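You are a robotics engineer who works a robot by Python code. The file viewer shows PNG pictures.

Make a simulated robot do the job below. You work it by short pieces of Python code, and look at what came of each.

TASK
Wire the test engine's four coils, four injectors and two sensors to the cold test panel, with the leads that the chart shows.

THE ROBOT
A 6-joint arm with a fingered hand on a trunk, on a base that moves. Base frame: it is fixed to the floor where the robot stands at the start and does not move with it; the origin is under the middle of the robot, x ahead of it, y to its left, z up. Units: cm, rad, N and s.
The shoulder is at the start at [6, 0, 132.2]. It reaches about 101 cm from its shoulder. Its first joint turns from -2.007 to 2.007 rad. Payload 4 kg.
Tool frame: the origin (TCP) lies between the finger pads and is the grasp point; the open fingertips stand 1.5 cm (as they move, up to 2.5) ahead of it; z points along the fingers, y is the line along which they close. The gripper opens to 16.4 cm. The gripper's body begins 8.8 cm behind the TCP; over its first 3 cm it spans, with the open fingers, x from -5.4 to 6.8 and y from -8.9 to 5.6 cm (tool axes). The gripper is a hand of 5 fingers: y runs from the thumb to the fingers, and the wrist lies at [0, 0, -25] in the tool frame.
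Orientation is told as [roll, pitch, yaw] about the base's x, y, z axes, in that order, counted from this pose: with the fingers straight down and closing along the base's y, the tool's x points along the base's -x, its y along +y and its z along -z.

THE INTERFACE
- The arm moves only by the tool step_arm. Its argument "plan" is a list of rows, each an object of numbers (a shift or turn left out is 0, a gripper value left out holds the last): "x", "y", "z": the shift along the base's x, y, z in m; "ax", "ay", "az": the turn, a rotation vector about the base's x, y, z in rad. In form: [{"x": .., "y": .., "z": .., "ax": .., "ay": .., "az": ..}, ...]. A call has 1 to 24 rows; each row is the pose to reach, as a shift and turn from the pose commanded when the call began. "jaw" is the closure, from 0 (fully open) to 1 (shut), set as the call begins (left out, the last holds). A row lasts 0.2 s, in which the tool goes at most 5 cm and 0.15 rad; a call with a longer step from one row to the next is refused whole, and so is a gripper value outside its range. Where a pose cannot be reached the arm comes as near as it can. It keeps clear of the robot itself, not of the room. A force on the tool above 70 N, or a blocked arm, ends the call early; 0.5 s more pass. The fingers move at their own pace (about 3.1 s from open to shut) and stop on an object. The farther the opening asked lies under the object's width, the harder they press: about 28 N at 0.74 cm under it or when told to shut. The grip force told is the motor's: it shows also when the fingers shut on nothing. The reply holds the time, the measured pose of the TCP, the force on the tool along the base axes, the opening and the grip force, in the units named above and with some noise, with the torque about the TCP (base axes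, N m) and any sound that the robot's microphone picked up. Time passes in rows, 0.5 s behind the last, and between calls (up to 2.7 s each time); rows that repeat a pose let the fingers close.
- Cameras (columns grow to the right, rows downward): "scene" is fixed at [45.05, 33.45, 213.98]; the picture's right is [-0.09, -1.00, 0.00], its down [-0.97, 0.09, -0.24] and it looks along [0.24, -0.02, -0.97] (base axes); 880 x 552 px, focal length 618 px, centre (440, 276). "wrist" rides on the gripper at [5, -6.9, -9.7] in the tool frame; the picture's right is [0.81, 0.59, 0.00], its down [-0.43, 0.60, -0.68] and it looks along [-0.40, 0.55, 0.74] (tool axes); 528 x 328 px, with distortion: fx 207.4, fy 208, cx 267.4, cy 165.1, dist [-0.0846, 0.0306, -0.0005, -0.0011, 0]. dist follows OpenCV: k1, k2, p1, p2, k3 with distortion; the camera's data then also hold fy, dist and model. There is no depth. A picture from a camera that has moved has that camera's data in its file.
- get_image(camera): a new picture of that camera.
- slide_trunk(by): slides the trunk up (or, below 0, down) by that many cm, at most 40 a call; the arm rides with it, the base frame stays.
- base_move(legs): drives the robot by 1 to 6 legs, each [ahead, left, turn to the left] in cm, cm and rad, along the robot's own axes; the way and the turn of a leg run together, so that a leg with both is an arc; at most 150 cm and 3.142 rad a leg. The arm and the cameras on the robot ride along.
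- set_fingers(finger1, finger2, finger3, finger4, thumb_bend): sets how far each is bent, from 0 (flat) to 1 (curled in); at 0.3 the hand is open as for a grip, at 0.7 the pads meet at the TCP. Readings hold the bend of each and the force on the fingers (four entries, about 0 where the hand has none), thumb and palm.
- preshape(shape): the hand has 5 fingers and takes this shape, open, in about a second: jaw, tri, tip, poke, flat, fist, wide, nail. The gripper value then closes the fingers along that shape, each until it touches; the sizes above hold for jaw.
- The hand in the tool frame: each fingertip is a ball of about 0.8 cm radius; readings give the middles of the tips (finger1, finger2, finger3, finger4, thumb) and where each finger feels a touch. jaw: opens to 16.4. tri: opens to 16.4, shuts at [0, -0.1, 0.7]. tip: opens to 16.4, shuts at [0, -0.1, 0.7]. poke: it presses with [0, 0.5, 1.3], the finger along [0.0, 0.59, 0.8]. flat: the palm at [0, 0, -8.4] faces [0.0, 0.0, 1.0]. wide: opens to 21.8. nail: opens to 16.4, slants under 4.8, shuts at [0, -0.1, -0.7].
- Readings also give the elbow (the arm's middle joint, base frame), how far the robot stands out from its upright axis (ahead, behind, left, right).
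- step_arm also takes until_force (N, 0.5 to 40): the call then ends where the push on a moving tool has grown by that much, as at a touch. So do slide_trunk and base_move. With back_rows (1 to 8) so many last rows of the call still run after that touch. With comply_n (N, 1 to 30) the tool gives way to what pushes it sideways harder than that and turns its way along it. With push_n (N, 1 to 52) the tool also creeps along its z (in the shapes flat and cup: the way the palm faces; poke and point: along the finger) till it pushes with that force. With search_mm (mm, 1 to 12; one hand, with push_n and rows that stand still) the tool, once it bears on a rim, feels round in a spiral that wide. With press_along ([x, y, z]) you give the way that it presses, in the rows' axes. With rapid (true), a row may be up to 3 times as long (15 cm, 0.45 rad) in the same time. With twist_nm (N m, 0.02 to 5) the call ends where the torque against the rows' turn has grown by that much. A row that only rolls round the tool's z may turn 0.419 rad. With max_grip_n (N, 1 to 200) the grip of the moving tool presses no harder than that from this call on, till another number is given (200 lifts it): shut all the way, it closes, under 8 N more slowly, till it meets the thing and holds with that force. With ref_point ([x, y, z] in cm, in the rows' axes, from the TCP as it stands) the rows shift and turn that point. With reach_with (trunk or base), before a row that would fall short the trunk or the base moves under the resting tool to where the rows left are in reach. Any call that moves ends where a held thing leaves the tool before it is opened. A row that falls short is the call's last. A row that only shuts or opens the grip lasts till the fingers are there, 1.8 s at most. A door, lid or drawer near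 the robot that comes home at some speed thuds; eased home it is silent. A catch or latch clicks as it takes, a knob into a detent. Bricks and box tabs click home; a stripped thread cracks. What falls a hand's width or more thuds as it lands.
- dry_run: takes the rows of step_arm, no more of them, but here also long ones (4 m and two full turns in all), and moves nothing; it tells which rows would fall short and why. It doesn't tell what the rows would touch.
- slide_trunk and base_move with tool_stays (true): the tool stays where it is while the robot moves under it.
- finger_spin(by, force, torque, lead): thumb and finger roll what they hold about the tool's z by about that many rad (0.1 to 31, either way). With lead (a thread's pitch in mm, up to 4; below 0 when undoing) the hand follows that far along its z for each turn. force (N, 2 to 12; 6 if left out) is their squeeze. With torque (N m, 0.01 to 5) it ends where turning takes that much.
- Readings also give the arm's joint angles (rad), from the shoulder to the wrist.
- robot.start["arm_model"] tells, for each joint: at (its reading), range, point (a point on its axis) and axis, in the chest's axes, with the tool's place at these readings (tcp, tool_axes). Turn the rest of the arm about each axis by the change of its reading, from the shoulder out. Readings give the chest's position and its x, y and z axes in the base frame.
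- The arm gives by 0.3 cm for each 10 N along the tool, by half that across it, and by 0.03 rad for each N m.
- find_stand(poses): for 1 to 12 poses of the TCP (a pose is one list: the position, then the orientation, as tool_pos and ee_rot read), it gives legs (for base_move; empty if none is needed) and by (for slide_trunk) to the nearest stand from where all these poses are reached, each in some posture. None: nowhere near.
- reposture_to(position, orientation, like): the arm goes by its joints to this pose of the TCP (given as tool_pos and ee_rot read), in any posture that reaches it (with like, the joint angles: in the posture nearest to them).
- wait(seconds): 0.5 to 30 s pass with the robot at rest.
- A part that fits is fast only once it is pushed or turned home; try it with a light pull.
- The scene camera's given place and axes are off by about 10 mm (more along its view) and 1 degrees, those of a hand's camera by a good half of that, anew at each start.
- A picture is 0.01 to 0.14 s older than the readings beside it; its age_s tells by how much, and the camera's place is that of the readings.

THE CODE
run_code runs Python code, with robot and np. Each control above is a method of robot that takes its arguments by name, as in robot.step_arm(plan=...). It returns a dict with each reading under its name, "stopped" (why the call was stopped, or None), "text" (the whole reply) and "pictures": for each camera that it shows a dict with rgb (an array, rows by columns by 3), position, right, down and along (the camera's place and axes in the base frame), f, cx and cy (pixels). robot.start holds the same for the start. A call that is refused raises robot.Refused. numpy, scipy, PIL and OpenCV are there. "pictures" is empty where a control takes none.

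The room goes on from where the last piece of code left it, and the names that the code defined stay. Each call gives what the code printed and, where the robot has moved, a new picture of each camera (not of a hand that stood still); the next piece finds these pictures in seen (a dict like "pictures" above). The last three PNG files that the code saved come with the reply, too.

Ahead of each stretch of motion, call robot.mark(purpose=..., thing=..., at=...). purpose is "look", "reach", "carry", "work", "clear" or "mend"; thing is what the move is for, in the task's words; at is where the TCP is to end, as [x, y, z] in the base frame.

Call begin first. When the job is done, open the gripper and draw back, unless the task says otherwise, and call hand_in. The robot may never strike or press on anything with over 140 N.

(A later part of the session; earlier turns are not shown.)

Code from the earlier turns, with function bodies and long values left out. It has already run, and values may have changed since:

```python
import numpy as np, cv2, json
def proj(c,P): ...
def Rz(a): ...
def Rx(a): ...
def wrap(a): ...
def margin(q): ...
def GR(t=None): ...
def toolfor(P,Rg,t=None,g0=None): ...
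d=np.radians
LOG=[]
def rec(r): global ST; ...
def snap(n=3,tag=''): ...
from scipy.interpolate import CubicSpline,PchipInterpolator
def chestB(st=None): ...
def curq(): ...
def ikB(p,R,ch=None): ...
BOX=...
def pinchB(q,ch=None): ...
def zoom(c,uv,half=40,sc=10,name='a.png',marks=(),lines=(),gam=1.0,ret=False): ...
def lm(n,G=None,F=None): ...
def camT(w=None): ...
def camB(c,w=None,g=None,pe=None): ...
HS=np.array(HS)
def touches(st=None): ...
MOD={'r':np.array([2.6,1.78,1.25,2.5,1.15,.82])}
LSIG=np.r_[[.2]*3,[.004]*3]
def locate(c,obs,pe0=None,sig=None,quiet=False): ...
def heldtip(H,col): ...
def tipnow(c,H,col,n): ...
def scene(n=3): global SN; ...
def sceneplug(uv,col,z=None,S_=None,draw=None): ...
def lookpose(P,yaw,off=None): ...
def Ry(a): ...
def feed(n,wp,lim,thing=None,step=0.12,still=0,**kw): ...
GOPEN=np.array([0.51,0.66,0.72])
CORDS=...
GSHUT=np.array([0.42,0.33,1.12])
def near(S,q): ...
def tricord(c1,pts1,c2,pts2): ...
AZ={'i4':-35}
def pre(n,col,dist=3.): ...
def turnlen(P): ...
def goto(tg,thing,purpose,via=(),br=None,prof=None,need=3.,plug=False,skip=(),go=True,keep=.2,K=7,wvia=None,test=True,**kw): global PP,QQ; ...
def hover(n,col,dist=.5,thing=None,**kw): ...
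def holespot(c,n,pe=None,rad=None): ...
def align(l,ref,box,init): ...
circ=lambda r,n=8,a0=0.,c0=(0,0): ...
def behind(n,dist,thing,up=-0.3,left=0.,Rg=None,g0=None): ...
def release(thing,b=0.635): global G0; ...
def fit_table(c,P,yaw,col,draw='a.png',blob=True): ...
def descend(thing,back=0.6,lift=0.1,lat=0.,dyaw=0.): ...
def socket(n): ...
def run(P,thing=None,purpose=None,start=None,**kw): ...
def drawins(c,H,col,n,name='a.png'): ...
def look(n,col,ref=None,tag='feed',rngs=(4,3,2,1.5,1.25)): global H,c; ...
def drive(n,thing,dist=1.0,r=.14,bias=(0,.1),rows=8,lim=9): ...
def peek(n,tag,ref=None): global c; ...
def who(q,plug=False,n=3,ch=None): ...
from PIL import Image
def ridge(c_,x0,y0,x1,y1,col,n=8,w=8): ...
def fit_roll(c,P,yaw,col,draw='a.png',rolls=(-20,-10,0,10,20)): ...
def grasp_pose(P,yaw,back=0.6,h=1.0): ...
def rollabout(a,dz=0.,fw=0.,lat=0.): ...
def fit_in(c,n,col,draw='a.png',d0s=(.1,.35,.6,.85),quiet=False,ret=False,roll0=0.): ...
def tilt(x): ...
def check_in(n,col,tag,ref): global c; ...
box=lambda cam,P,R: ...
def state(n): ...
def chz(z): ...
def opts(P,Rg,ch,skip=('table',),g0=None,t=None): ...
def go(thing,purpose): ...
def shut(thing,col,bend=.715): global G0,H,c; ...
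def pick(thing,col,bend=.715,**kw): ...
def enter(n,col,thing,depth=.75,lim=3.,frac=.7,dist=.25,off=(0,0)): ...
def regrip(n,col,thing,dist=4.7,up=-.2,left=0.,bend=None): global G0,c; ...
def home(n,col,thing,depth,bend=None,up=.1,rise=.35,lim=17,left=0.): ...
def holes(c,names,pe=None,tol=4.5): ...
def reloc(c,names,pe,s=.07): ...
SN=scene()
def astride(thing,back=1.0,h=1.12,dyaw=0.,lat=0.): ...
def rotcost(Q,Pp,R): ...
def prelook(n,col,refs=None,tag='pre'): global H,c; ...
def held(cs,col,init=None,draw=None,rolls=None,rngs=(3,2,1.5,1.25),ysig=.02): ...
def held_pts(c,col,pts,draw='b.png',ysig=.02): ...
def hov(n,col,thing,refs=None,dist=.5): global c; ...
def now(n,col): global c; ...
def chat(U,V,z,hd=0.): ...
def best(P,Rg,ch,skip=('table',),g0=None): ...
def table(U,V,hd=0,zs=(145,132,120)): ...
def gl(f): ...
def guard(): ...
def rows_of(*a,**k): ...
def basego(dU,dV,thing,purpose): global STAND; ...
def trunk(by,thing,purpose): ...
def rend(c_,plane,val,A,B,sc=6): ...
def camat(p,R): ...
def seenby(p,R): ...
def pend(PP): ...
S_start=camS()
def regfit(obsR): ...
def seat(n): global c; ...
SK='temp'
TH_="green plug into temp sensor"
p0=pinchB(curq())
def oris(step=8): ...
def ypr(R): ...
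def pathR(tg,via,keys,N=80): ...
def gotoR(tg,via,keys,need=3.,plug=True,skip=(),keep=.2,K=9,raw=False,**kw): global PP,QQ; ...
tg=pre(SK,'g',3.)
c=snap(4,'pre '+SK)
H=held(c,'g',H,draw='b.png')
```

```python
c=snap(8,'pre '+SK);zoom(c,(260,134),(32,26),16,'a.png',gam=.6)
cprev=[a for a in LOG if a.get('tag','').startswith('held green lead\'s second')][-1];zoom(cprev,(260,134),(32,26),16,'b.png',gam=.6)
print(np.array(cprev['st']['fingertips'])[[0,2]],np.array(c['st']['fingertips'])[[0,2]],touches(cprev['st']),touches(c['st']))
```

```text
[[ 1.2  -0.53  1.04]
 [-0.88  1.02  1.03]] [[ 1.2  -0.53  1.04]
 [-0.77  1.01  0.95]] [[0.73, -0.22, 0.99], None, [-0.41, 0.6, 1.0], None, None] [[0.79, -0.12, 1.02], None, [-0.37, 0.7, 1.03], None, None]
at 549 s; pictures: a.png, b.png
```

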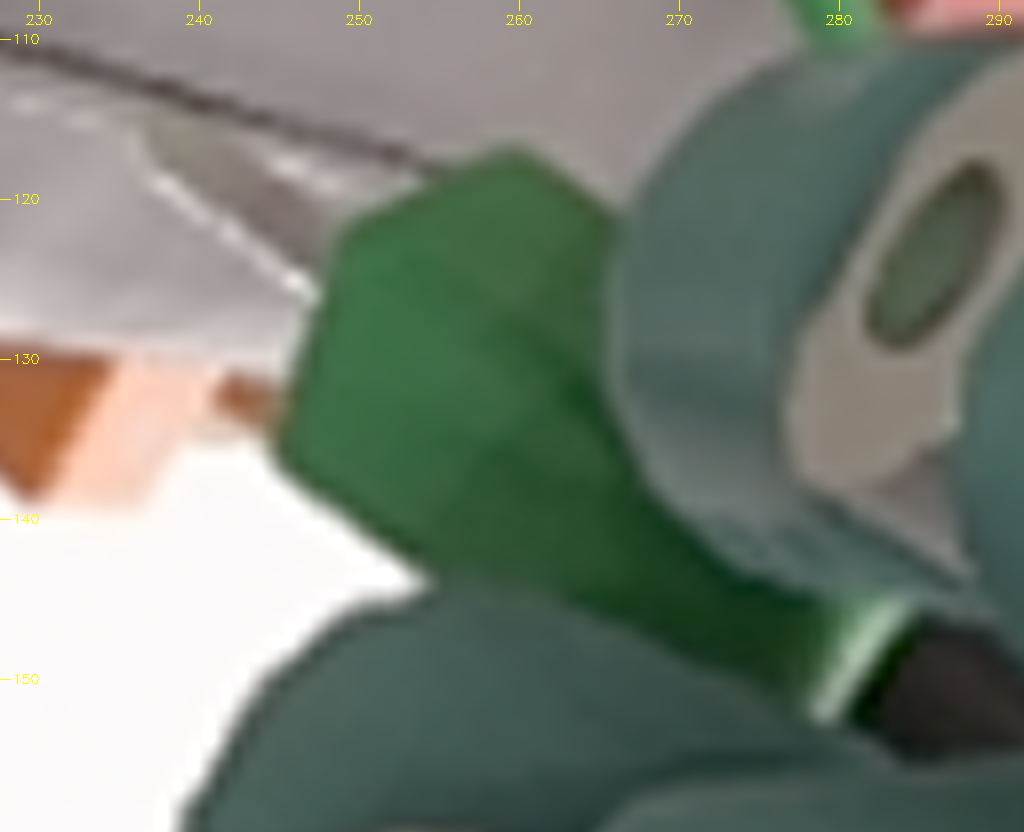

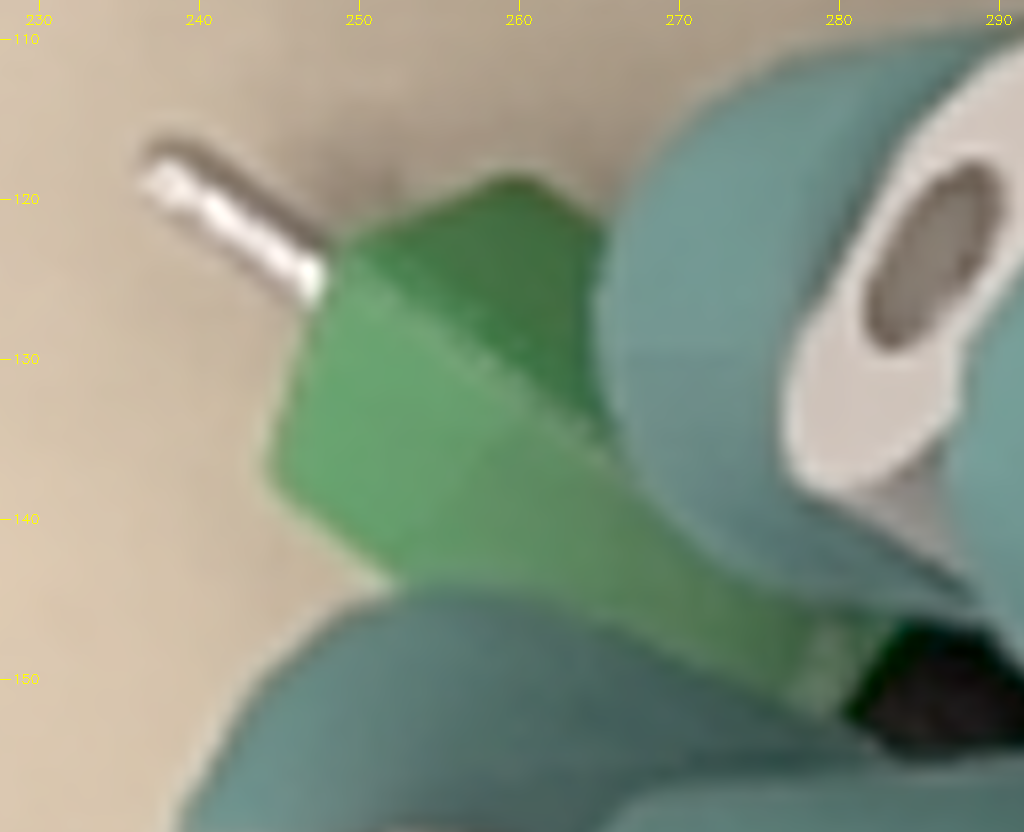

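```python
held_pts(cprev,'g',{'tip':(236.7,116.9),'A':(260,118.4),'B':(248.6,123),'C':(244.3,137.3),'R':(282,146.5)},draw=None)
H=held_pts(c,'g',{'tip':(236.2,115.6),'A':(260,116.7),'B':(248.6,121.7),'C':(244.6,136),'R':(283.3,145)})
def spot(c,uv,r=6.):
    """centre of a socket's mouth by its difference in hue from the face round it"""
    uv=np.array(uv,float);x=c['rgb'].astype(float);ch_=x/np.maximum(x.sum(2,keepdims=True),1)
    for it in range(4):
        yy,xx=np.mgrid[:x.shape[0],:x.shape[1]];dd=np.hypot(xx-uv[0],yy-uv[1]);ring=(dd>r-1)&(dd<r+1)
        e=np.linalg.norm(ch_-np.median(ch_[ring],0),axis=2)*(dd<r);w=np.clip(e/np.percentile(e[dd<r],92)-.3,0,.5);uv=np.array([(xx*w).sum(),(yy*w).sum()])/w.sum()
    return uv
u=spot(c,(212.4,96.4));print(u,proj(camB(c),lm(SK)))
cam=camB(c);print([(n,proj(cam,lm(n)).round(1).tolist()) for n in('c1','c2','i1','i2')],spot(c,(204.5,131.3),3.5))
locate(c,{SK:u});tipnow(c,H,'g',SK);drawins(c,H,'g',SK)
```

```text
held: centre [ 0.72  0.2  -0.51] roll,pitch,yaw [ 0.3 -1.6 -0.6] tip [ 3.51  0.17 -0.43] res [ 0.2  0.1  0.2 -0.9  0.1 -0.4 -0.7  1.   0.  -0.1]
held: centre [ 0.87  0.2  -0.64] roll,pitch,yaw [-0.5 -4.3 -1.1] tip [ 3.66  0.15 -0.44] res [ 0.2  0.2 -0.2 -0.9  0.4 -0.2 -0.6  1.  -0.2 -0.3]
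[212.13  96.5 ] [213.35  97.85]
[('c1', [273.8, 68.0]), ('c2', [300.4, 94.7]), ('i1', [150.9, 126.2]), ('i2', [205.0, 131.6])] [205.11 131.71]
pose error [-0.04 -0.07  0.1 ] [-0.01  0.01 -0.  ] res [0. 0.]
tip in socket frame (along,left,up) [-2.71  0.05  0.12] roll,pitch,yaw [-0.5 -4.1 -1.3]
at 549 s; pictures: b.png, a.png
```

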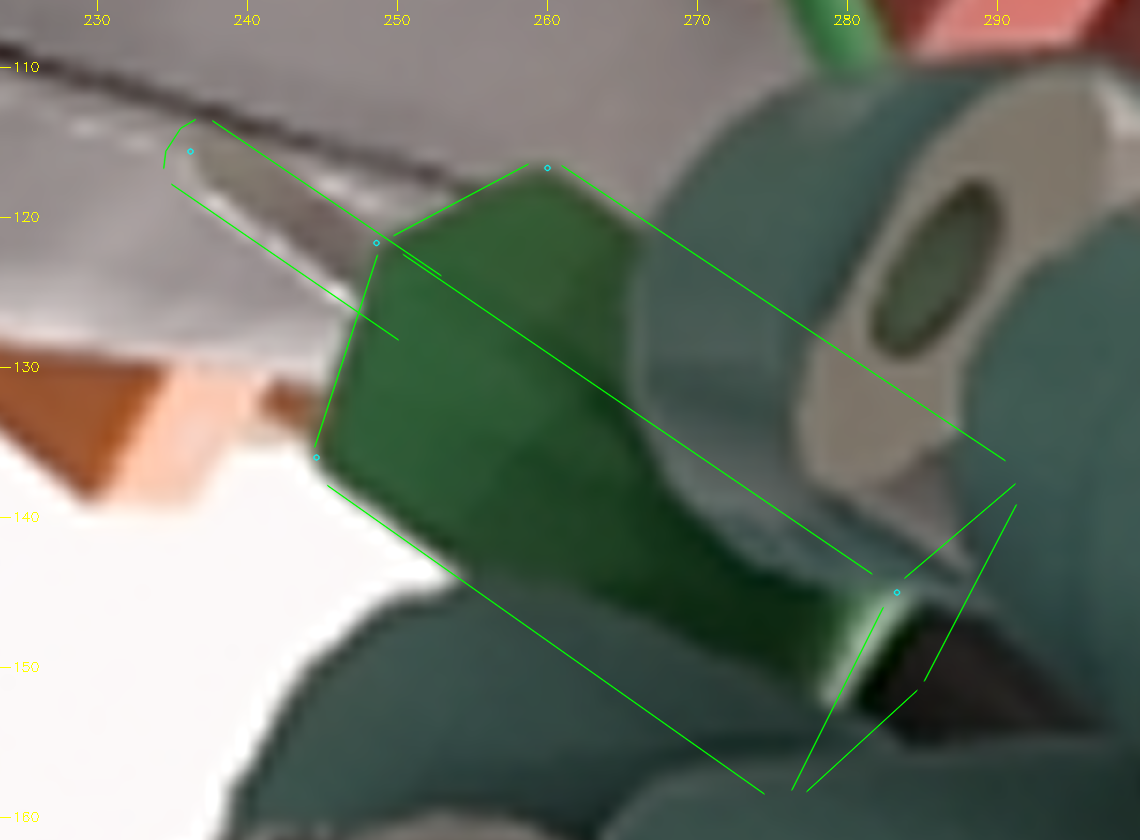

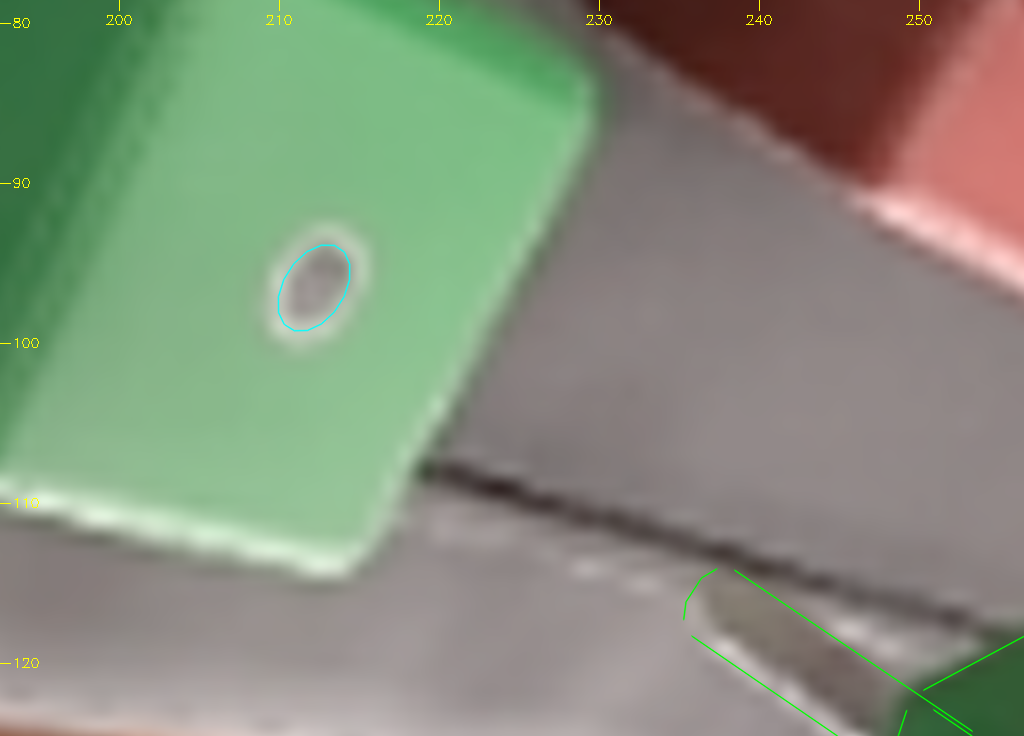

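```python
Hp=held(cprev,'g',None);t0=heldtip(Hp,'g')[0];t1=heldtip(H,'g')[0];print((GR().T@(t1-t0)).round(2))
# keep the first fit's depth, take the new bearing of the tip; pitch about -1 deg
cp=camT()['position'];tn=cp+(t1-cp)/np.linalg.norm(t1-cp)*(np.linalg.norm(t1-cp)+np.linalg.norm(t0-cp))/2
Rn=GR()@Ry(d(-1.));H=(tn-Rn[:,0]*MOD['g'][3],Rn);tipnow(c,H,'g',SK)
hover(SK,'g',dist=.5,thing=TH_);pe=c['pe'].copy();c=snap(6,'hover '+SK);c['pe']=pe
u0=proj(camB(c,pe=pe),lm(SK));u=spot(c,u0,5.);print(u0,u);locate(c,{SK:u},pe,sig=np.r_[[.07]*3,LSIG[3:]],quiet=True);tipnow(c,H,'g',SK);drawins(c,H,'g',SK)
```

```text
held: centre [ 0.7   0.2  -0.46] roll,pitch,yaw [0.1 2.1 0.2] tip [ 3.5   0.21 -0.56] score 26
[ 0.1  -0.08  0.09]
tip in socket frame (along,left,up) [-2.7   0.06  0.1 ] roll,pitch,yaw [ 0.  -0.9 -0.1]
[229.52 113.5 ] [230.89 113.24]
tip in socket frame (along,left,up) [-0.51 -0.08 -0.05] roll,pitch,yaw [ 0.1 -0.2  0.1]
at 551 s; pictures: scene, wrist, a.png
```

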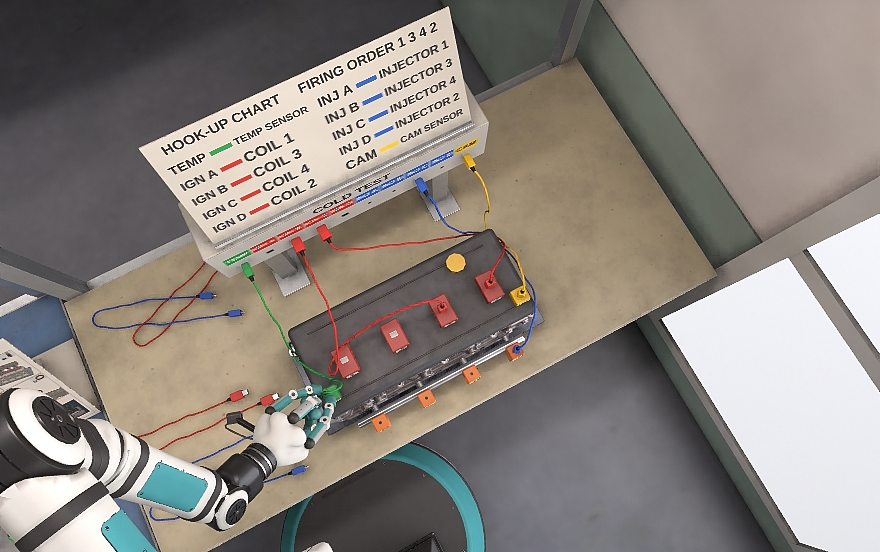

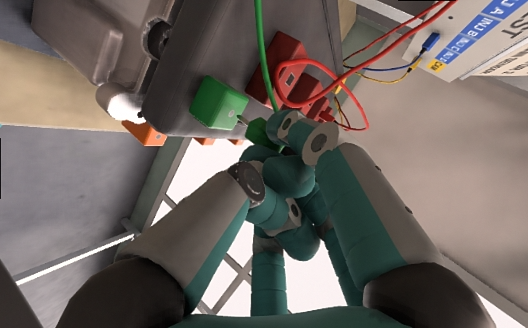

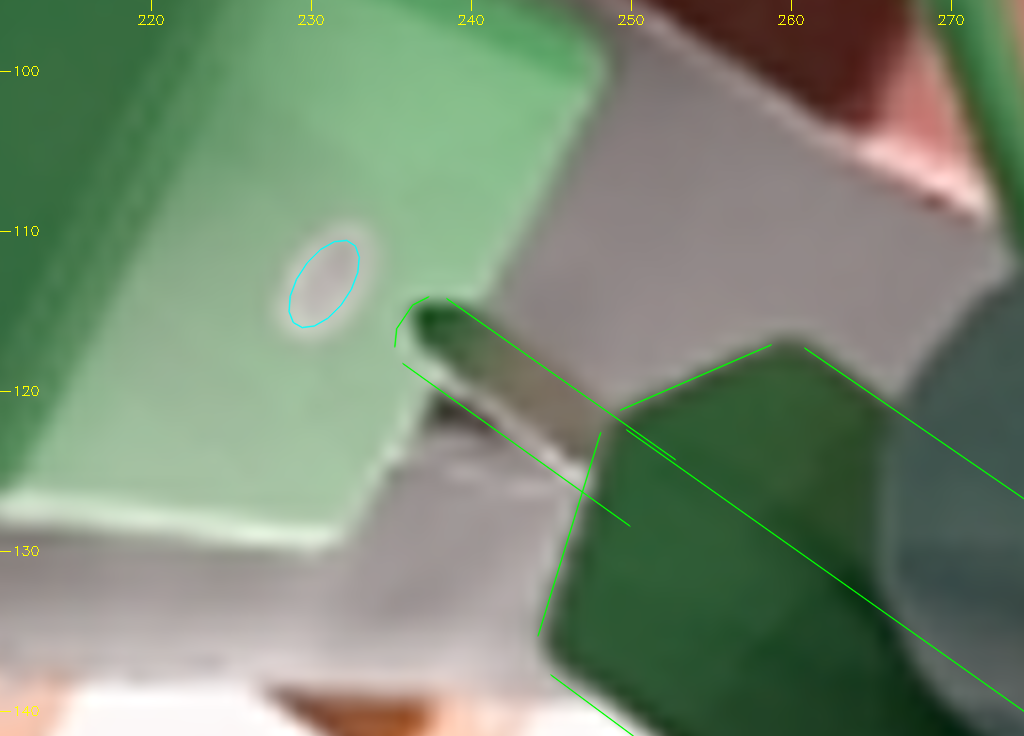

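```python
enter(SK,'g',TH_,depth=1.2,lim=4.,dist=.25);now(SK,'g')
```

```text
to target [ 1.01 -0.01 -0.  ] force [-2.3  0.7  0.9] fingers [5.7, 6.0] stopped in row 13: the force on the tool
tip in socket frame (along,left,up) [ 0.72 -0.01 -0.04] roll,pitch,yaw [ 0.1  0.3 -0.1]
at 554 s; pictures: scene, wrist, a.png
```

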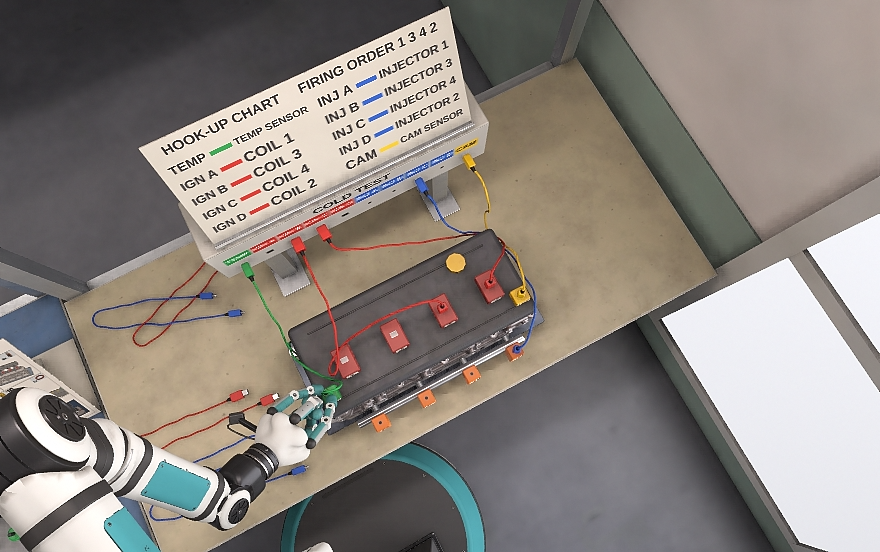

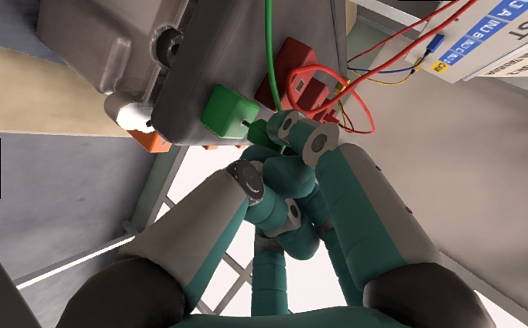

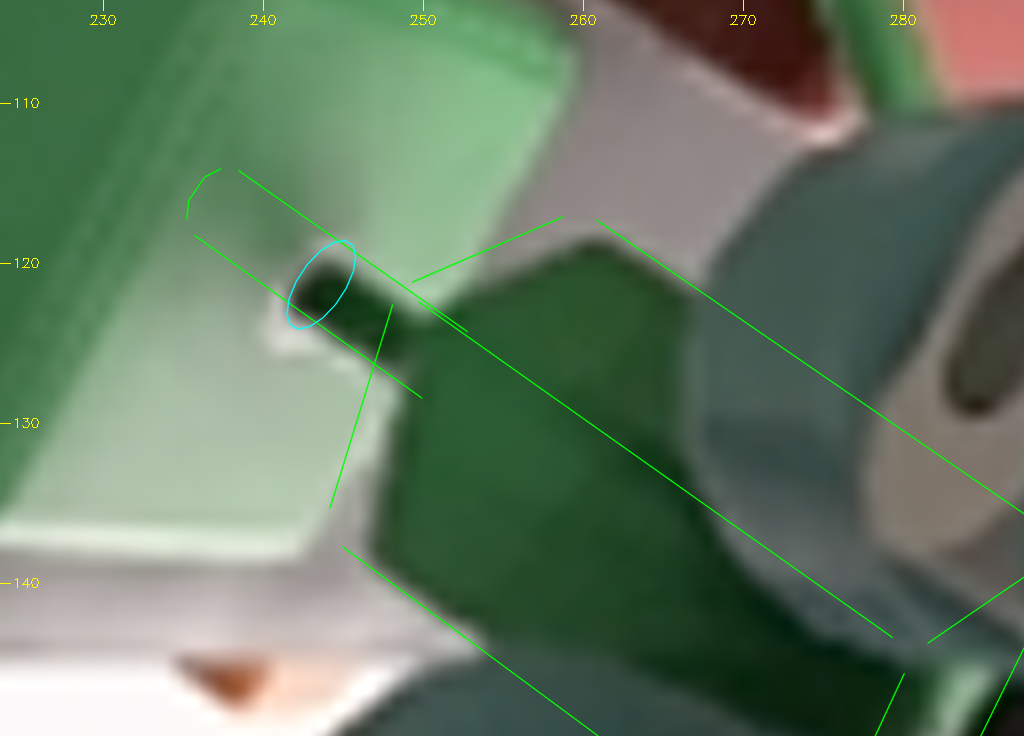

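```python
r=feed(SK,[(.15,0,.02),(.7,0,.05)],4.5,TH_);now(SK,'g');Image.open('a.png').save('c.png')
if min(ST['finger forces'][0],ST['finger forces'][2])>3:
    q=regrip(SK,'g',TH_,dist=4.75,up=-.02,left=-.1);x=fit_in(c,SK,'g',d0s=(.5,.75,1.0))
```

```text
moved [0.47 0.1  0.15] force [-2.9  0.2  0.2] fingers 6.0 5.8 ['stopped in row 7: the force on the tool changed by as much as was asked; the commanded pos']
tip in socket frame (along,left,up) [1.19 0.11 0.12] roll,pitch,yaw [ 0.1  0.3 -0.1]
tips f1,f3,f2 (along,left,up) [[-4.82, -2.21, 0.03], [-4.63, 1.98, -0.1], [-4.34, 0.02, 2.25]]
behind temp depth 0.94 roll,pitch,yaw [ 4.  -1.7 -2.8] off [ 0.03 -0.  ] pinch on plug [-2.83 -0.35  0.16] score 61
at 558 s; pictures: scene, wrist, c.png, a.png
```

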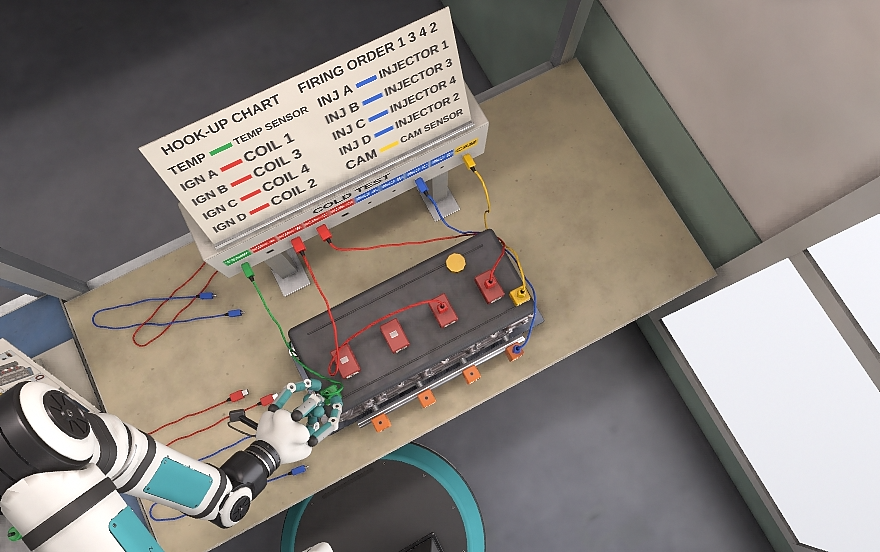

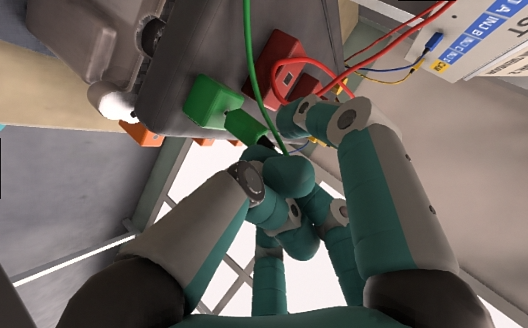

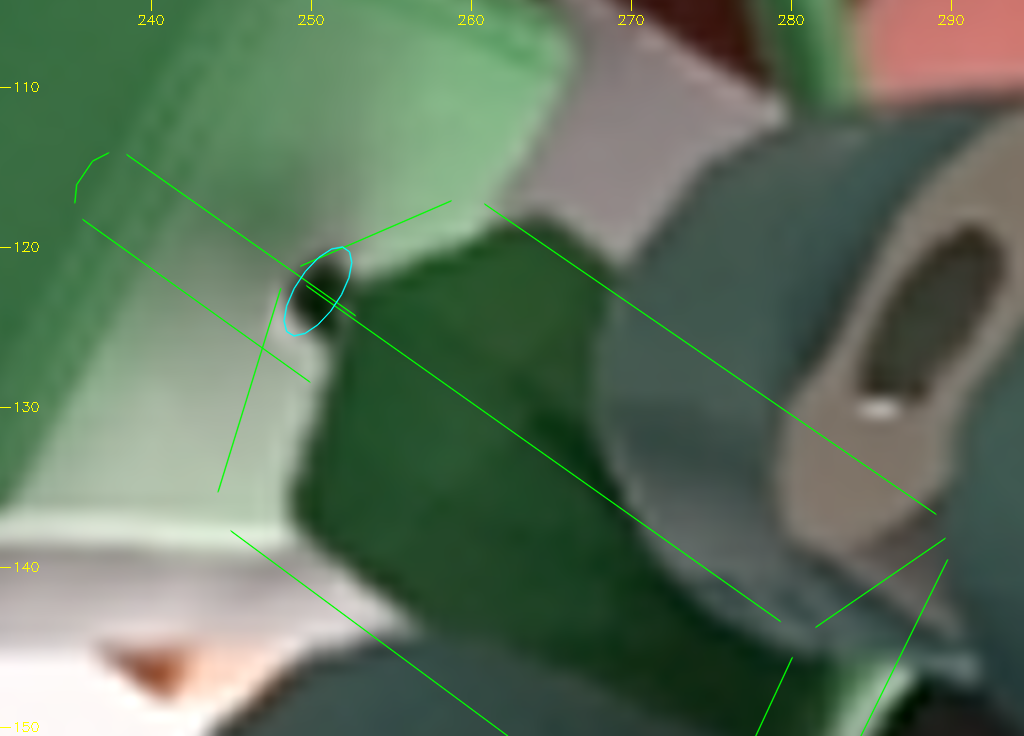

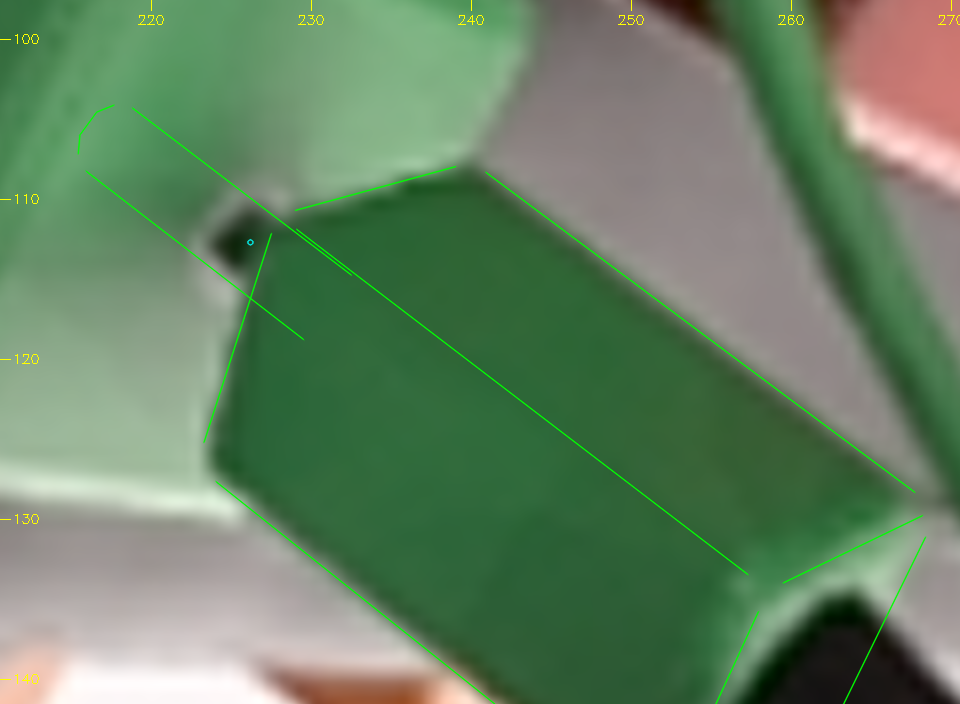

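```python
ok=home(SK,'g',TH_,0.88,up=.3,left=0.);print(ok);seat(SK)
```

```text
tips f1,f3,f2 (along,left,up) [[-4.48, -0.87, 0.23], [-4.53, 0.84, 0.22], [-4.55, 0.14, 2.34]]
[3.0, 3.5]
gap 0.48 rest 0.53 0.01 0.05
moved [ 1.33 -0.02  0.2 ] force [-1.4  2.8  0.3] fingers 2.1 4.1 ['heard: snap', 'stopped in row 15: the force on the tool changed by as much as was asked; the commanded po']
True
at 563 s; pictures: scene, wrist, b.png
```

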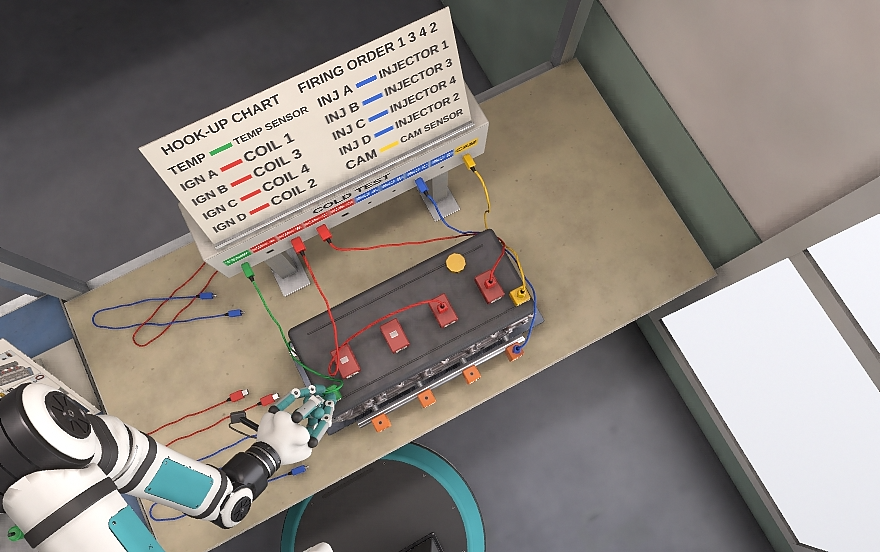

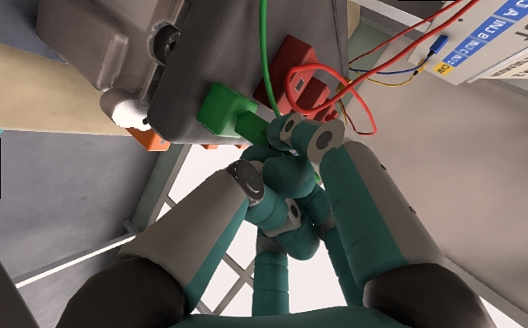

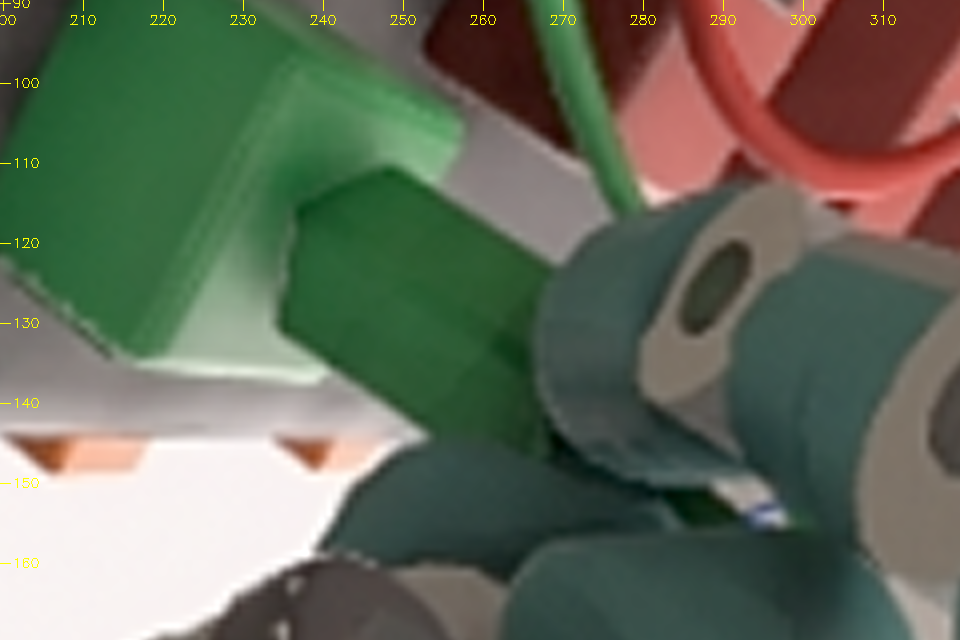

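```python
release("green plug in temp sensor",.62);scene(4);pe=c['pe'];c=snap(4,'rel temp');c['pe']=pe
zoom(cP2:=[a for a in LOG if a.get('tag')=='pre temp'][-1],(310,65),(75,65),7,'a.png',gam=.7);zoom(SN,(340,345),(70,65),7,'b.png');zoom(c,(310,65),(75,65),7,'c.png',gam=.7)
```

```text
fingers [0.0, 0.0, 0.0, 0.1, 0.0, 0.0] []
at 564 s; pictures: scene, wrist, a.png, b.png, c.png
```

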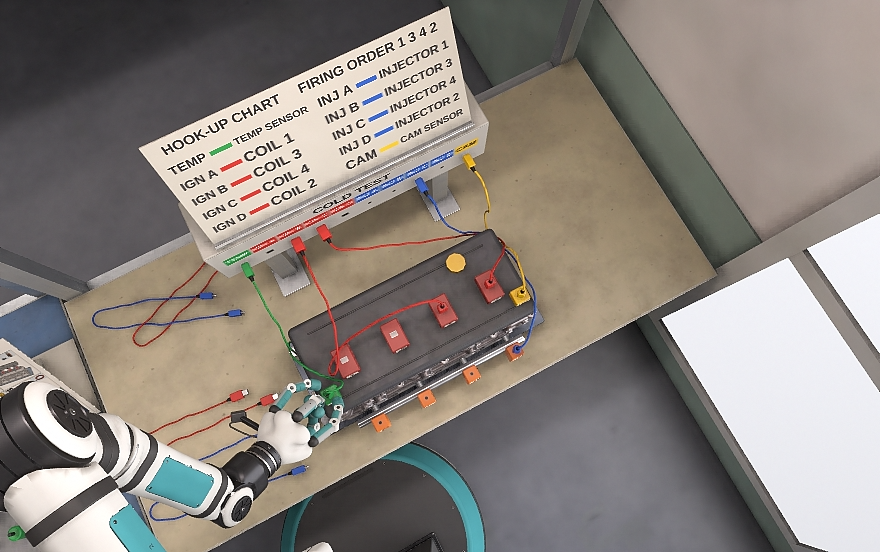

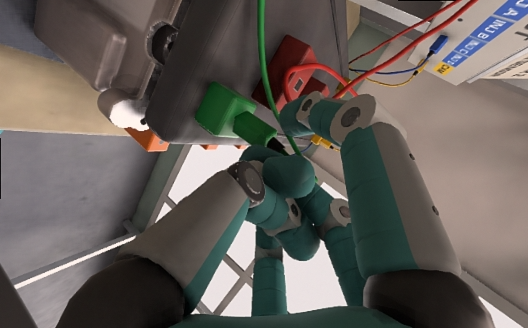

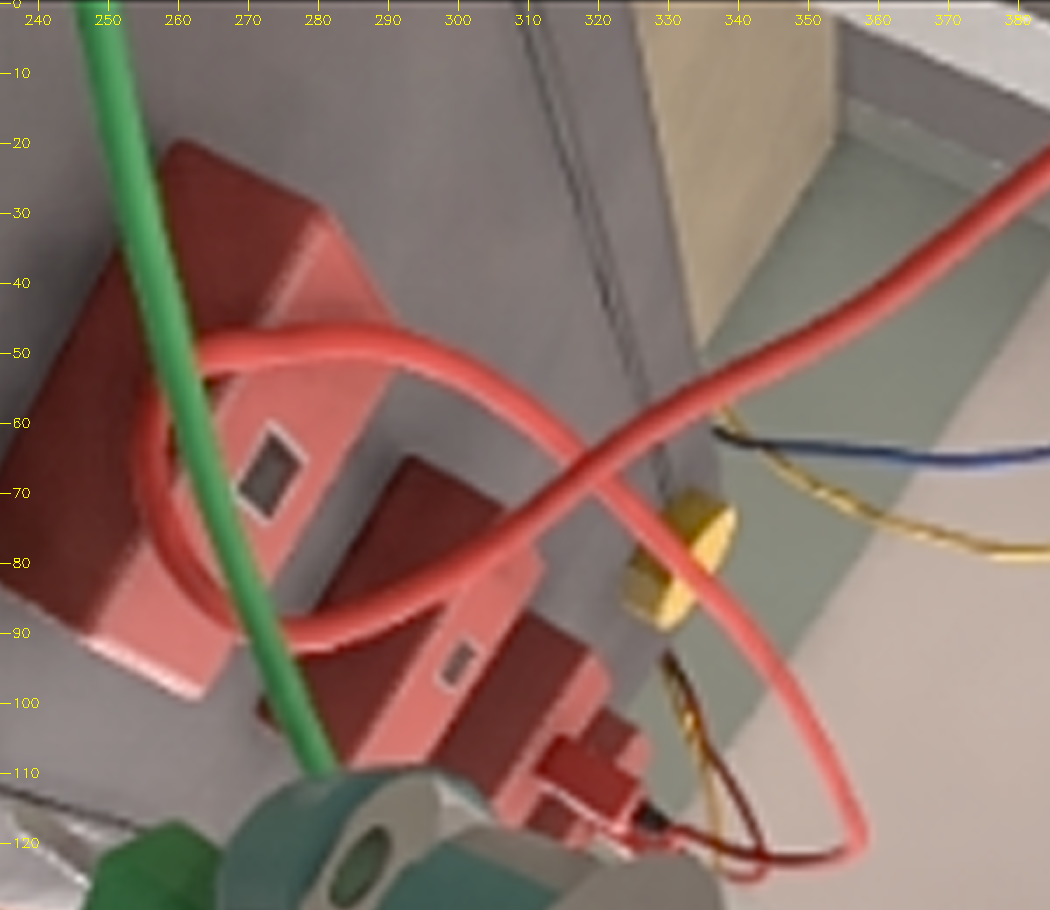

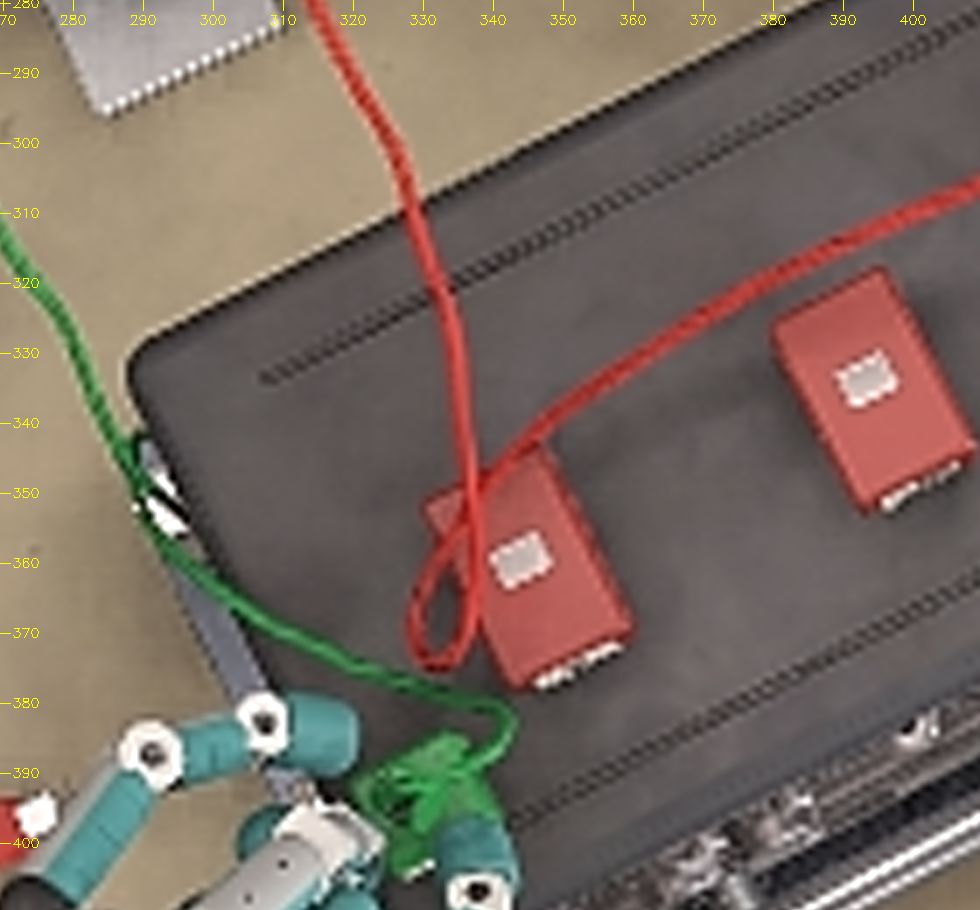

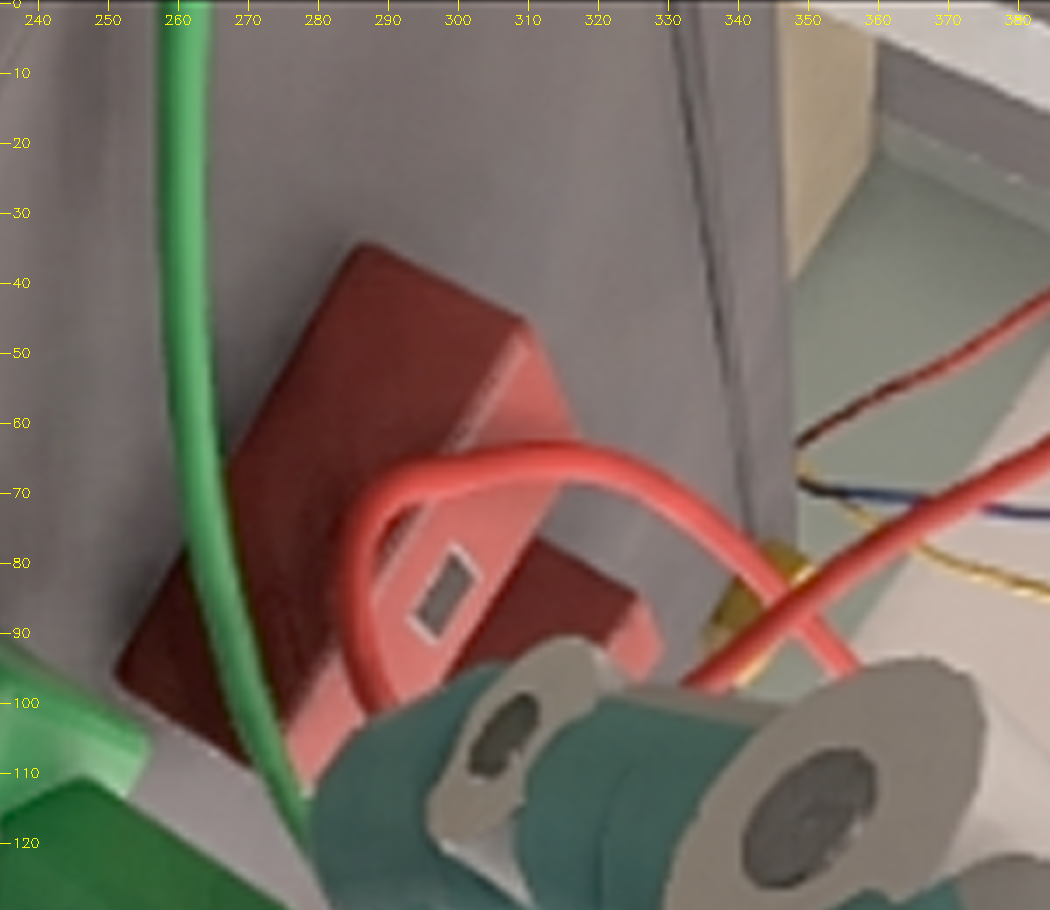

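```python
cw=camB(cP2,pe=pe)
A_=tricord(cw,[(357,120),(348,100),(333,81),(319,67),(303,54),(286,48),(268,50),(258,55)],SN,[(443,303),(432,300),(410,307),(385,316),(360,330),(345,344),(336,354),(330,363),(329,370),(331,374.5)])
B_=tricord(cw,[(255,66),(260,80),(270,89),(283,90),(300,82),(318,67),(340,53),(365,37),(384,22)],SN,[(329,368),(332,375),(336,372),(338,362),(337,348),(335,330),(330,312),(325,298),(315,281),(302,255)])
G_=tricord(camB(c,pe=pe),[(261,5),(261,40),(263,70),(268,95),(277,115),(295,150)],SN,[(289,350),(296,360),(310,369),(325,377),(338,380),(343,383),(341,388),(334,392)])
```

```text
(357, 120) [ 73.9  24.9 105.5] 0.0 6.4
(348, 100) [ 75.1  23.  103.7] 0.01 5.3
(333, 81) [ 76.2  21.5 101.3] 0.01 4.7
(319, 67) [76.8 21.  99.2] 0.01 4.6
(303, 54) [77.  21.7 97.2] 0.01 4.7
(286, 48) [79.2 10.7 89.4] 0.01 2.5
(268, 50) [74.7 26.8 96.7] 0.01 7.0
(258, 55) [73.9 27.4 96.5] 0.01 7.7
(255, 66) [73.2 26.2 95.9] 0.01 2.4
(260, 80) [72.4 26.8 97.4] 0.0 1.7
(270, 89) [72.2 27.2 98.8] 0.0 0.9
(283, 90) [72.7 27.2 99.8] 0.01 0.4
(300, 82) [74.1 24.9 99.7] 0.04 3.2
(318, 67) [ 76.   24.1 100.1] 0.03 4.0
(340, 53) [ 78.1  23.2 100.8] 0.04 4.7
(365, 37) [ 80.4  22.5 101.8] 0.05 5.4
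(384, 22) [ 82.3  22.1 102.4] 0.03 6.0
(261, 5) [76.1 31.2 94.7] 0.01 1.9
(261, 40) [74.7 30.2 95.2] 0.03 2.4
(263, 70) [73.3 29.3 95.8] 0.02 2.8
(268, 95) [72.1 28.  96.4] 0.02 3.4
(277, 115) [71.2 27.  97.4] 0.01 3.8
(295, 150) [69.7 25.9 99.9] 0.0 5.1
at 564 s; pictures: none, as the robot has not moved
```

```python
CORDS['C3']=np.array([(74.2,2.8,96.4),(74.2,2.8,102),(75.5,5,103),(77,11,101),(77.3,17,98.5),(77,22,97),(76,25.3,96.8),(74.7,26.8,96.7),(73.5,27.3,96.6),(72.4,26.8,97.4),(72.5,26.2,98.8),(74.1,24.9,99.7),(76,24.1,100.1),(78.1,23.2,100.8),(82.3,22.1,102.4),(89,21.7,104.3),(97.5,21.7,105)])
CORDS['G']=np.array([(97.5,32.1,105),(91,32.2,104.3),(87,32.7,100),(83,33,90),(80.5,33.3,82),(78.5,33,90),(76.1,31.2,94.7),(73.3,29.3,95.8),(71.2,27,97.4),(69.7,25.9,99.9),(69.3,26.8,102),(69.4,28.6,102.4),(69.54,29.44,100.2)])
BOX['tplug']=(np.array([68.7,28.6,96.]),np.array([70.4,30.3,98.9]));BOX['tboot']=(np.array([69.1,29,98.9]),np.array([70,29.9,100.3]))
AZ['c1']=0;S_,Rs=socket('c1');chx=chestB()
for dist,g0 in((3.7,GSHUT),(2.9,GSHUT),(4.8,GOPEN)):
    p,R=toolfor(S_-Rs[:,0]*dist,Rs,g0=g0);q=[q for q in ikB(p,R) if q[4]<0][0];print(dist,q.round(2),who(q,n=6))
p,R=toolfor(S_-Rs[:,0]*3.3,Rs,g0=GSHUT);print(np.c_[np.arange(len(HS)),p+HS[:,:3]@R.T,HS[:,3]].round(1))
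```

```text
3.7 [ 0.96  1.17  2.27 -0.8  -1.12  0.36] [(0.2, 'G', 8), (0.3, 'C3', 0), (0.4, 'B4', 26), (0.4, 'R1', 26), (0.4, 'Y', 26), (0.4, 'armR', 26)]
2.9 [ 0.96  1.2   2.25 -0.8  -1.13  0.35] [(-0.1, 'C3', 0), (0.2, 'G', 8), (0.4, 'B4', 26), (0.4, 'R1', 26), (0.4, 'Y', 26), (0.4, 'armR', 26)]
4.8 [ 0.95  1.15  2.29 -0.8  -1.12  0.36] [(0.1, 'G', 8), (0.5, 'B4', 26), (0.5, 'C3', 26), (0.5, 'R1', 26), (0.5, 'Y', 26), (0.5, 'armR', 26)]
[[  0.   74.   26.3 100.2   1. ]
 [  1.   72.8  27.7 101.7   0.9]
 [  2.   70.7  29.4 103.9   1.1]
 [  3.   68.7  28.7 105.1   1.1]
 [  4.   74.   21.7 100.2   1. ]
 [  5.   72.8  20.3 101.7   0.9]
 [  6.   70.7  18.6 103.9   1.1]
 [  7.   68.7  19.2 105.1   1.1]
 [  8.   68.2  25.7 100.7   1.1]
 [  9.   66.1  26.1 101.6   1.1]
 [ 10.   71.9  24.  100.    0.8]
 [ 11.   72.6  24.  102.    0.9]
 [ 12.   72.1  24.  105.6   1. ]
 [ 13.   70.3  24.  107.3   1.1]
 [ 14.   70.9  23.7 101.2   0.9]
 [ 15.   68.   22.  100.4   1. ]
 [ 16.   66.   21.7 101.5   1.1]
 [ 17.   62.8  26.1 104.1   2.2]
 [ 18.   65.2  27.4 107.3   2.2]
 [ 19.   66.7  24.  109.3   2.2]
 [ 20.   65.2  20.5 107.3   2.2]
 [ 21.   62.8  21.9 104.1   2.2]
 [ 22.   63.4  24.  107.2   4.5]
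 [ 23.   62.7  32.9 104.1   1.9]
 [ 24.   62.   30.  105.8   1.3]
 [ 25.   58.6  24.  110.8   3.9]
 [ 26.   53.   24.  115.    4.9]]
at 564 s; pictures: none, as the robot has not moved
```

```python
def track(q0,pts,keys,N=60,ch=None,g0=None):
    pts=np.array(pts,float);L=np.r_[0,np.cumsum(np.linalg.norm(np.diff(pts,axis=0),axis=1)**.75+1e-6)];L/=L[-1];sp=PchipInterpolator(L,pts)
    an=PchipInterpolator([k[0] for k in keys],np.radians([k[1:] for k in keys]));Q=[q0]
    for u in np.linspace(0,1,N+1)[1:]:
        a=an(u);S=ikB(*toolfor(sp(u),Rz(a[0])@Ry(a[1])@Rx(a[2]),g0=g0),ch)
        if not S: return None
        q=min(S,key=lambda s:np.abs(wrap(s-Q[-1])).sum());Q.append(Q[-1]+wrap(q-Q[-1]))
    return np.array(Q)
def classes(P,yaw,P1,yaw1,pit1,via,ch=None):
    for q0 in ikB(*toolfor(P,Rz(d(yaw))),ch):
        Q=track(q0,[P]+via+[P1],[(0,yaw,0,0),(.5,(yaw+yaw1)/2,pit1*.6,0),(1,yaw1,pit1,0)],ch=ch)
        print(q0.round(2),'->',None if Q is None else (Q[-1].round(2),'margin %.2f'%min(margin(q) for q in Q),'min|j6| %.2f'%np.abs(Q[:,4]).min()))
print('now',curq().round(2))
print('red LF -> c1');classes([78,46,75],-90,lm('c1')+[0,0,6],-180,90,[[78,42,100]])
print('red A -> IGN A');classes([82,51,75],-90,lm('pIGNA')-[6,0,0],0,0,[[84,45,110]])
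print('blue#1 -> i3');classes([70,63,75],90,lm('i3')+[0,0,6],180,90,[[60,35,100]])
print('blue#2 -> i2');classes([65.5,51,75],-90,lm('i2')+[0,0,6],-180,90,[[60,35,100]])
```

```text
now [-0.15  1.22  2.31 -2.07  1.08 -2.08]
red LF -> c1
[-0.37  1.73  1.29 -1.05  0.7   0.45] -> (array([ 0.95,  1.11,  2.32,  2.34,  1.11, -2.77]), 'margin 0.20', 'min|j6| 0.07')
[-0.37  1.73  1.29  2.09 -0.7  -2.69] -> (array([ 0.95,  1.11,  2.32,  5.48, -1.11, -5.91]), 'margin -2.91', 'min|j6| 0.07')
red A -> IGN A
[-0.43  1.78  1.07 -0.85  0.8   0.27] -> (array([ 0.45,  0.88,  2.03, -3.77,  0.45,  0.85]), 'margin -0.90', 'min|j6| 0.45')
[-0.43  1.78  1.07  2.29 -0.8  -2.87] -> (array([ 0.45,  0.88,  2.03, -0.62, -0.45, -2.29]), 'margin 0.13', 'min|j6| 0.45')
blue#1 -> i3
[-0.09  1.7   1.59  1.87  0.68  0.38] -> (array([ 1.54,  1.43,  1.64,  1.56,  0.93, -2.43]), 'margin -0.58', 'min|j6| 0.26')
[-0.09  1.7   1.59 -1.27 -0.68 -2.76] -> (array([ 1.54,  1.43,  1.64, -1.58, -0.93, -5.57]), 'margin -3.04', 'min|j6| 0.26')
blue#2 -> i2
[-0.64  1.7   1.54 -1.03  0.59  0.76] -> (array([ 1.53,  1.42,  1.92, -4.51,  0.95,  3.53]), 'margin -1.68', 'min|j6| 0.25')
[-0.64  1.7   1.54  2.11 -0.59 -2.38] -> (array([ 1.53,  1.42,  1.92, -1.37, -0.95,  0.39]), 'margin 0.01', 'min|j6| 0.25')
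at 564 s; pictures: none, as the robot has not moved
```

```python
WHAT="red lead for coil 1, first plug";PLUG,PYAW=sceneplug((269,400),'r',S_=S_start)
S_,Rs=socket('temp');p0=pinchB(curq());tg=toolfor(*lookpose(PLUG,PYAW))
goto(tg,WHAT,"reach",via=[p0+Rs@[-2.,0,3.5],p0+Rs@[-4,0,11],[74,50,94]],br=0,test=False,prof=[(.15,.01),(.85,.97)],K=9);oris(10)
```

```text
scene plug [77.59 45.35 74.75] yaw -94
min clear 0.43 at 0 (sphere 0), margin 0.26, min|j6| 0.73, rows 27
[69, 29, 100]:0.4 [68, 33, 102]:1.4 [66, 37, 103]:5.0 [66, 41, 103]:9.1 [69, 46, 100]:12.4 [72, 49, 96]:12.4 [75, 50, 91]:11.4 [77, 50, 86]:7.4 [78, 50, 80]:4.7
[-0.15  1.22  2.31 -2.07  1.08 -2.08] -> [-0.43  1.6   1.38 -0.9   0.73  0.42] turn [3.5, 2.79]
[ 69.  29. 100.] tail [-0.  0.  1.] hand side [-0.4  0.9 -0. ] [-0.15  1.22  2.31 -2.07  1.08 -2.08]
[ 68.  33. 102.] tail [-0.3 -0.   1. ] hand side [-0.1  1.  -0. ] [-0.36  1.18  2.3  -1.75  1.02 -1.74]
[ 66.  37. 103.] tail [-0.6  0.1  0.8] hand side [0.2 1.  0. ] [-0.53  1.13  2.27 -1.44  0.96 -1.46]
[ 66.  41. 103.] tail [-0.8  0.2  0.6] hand side [0.4 0.9 0.2] [-0.61  1.12  2.16 -1.16  0.95 -1.23]
[ 69.  46. 100.] tail [-0.8  0.4  0.4] hand side [0.6 0.7 0.4] [-0.62  1.17  1.97 -0.98  0.97 -1.01]
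[72. 49. 96.] tail [-0.7  0.7  0.2] hand side [0.6 0.5 0.6] [-0.58  1.26  1.76 -0.87  0.97 -0.74]
[75. 50. 91.] tail [-0.5  0.8  0. ] hand side [0.5 0.3 0.8] [-0.53  1.37  1.61 -0.84  0.93 -0.4 ]
[77. 50. 86.] tail [-0.3  1.  -0. ] hand side [0.3 0.1 1. ] [-0.47  1.48  1.49 -0.85  0.84 -0.01]
[78. 50. 80.] tail [ 0.1  1.  -0. ] hand side [0. 0. 1.] [-0.43  1.6   1.38 -0.9   0.73  0.42]
at 564 s; pictures: none, as the robot has not moved
```

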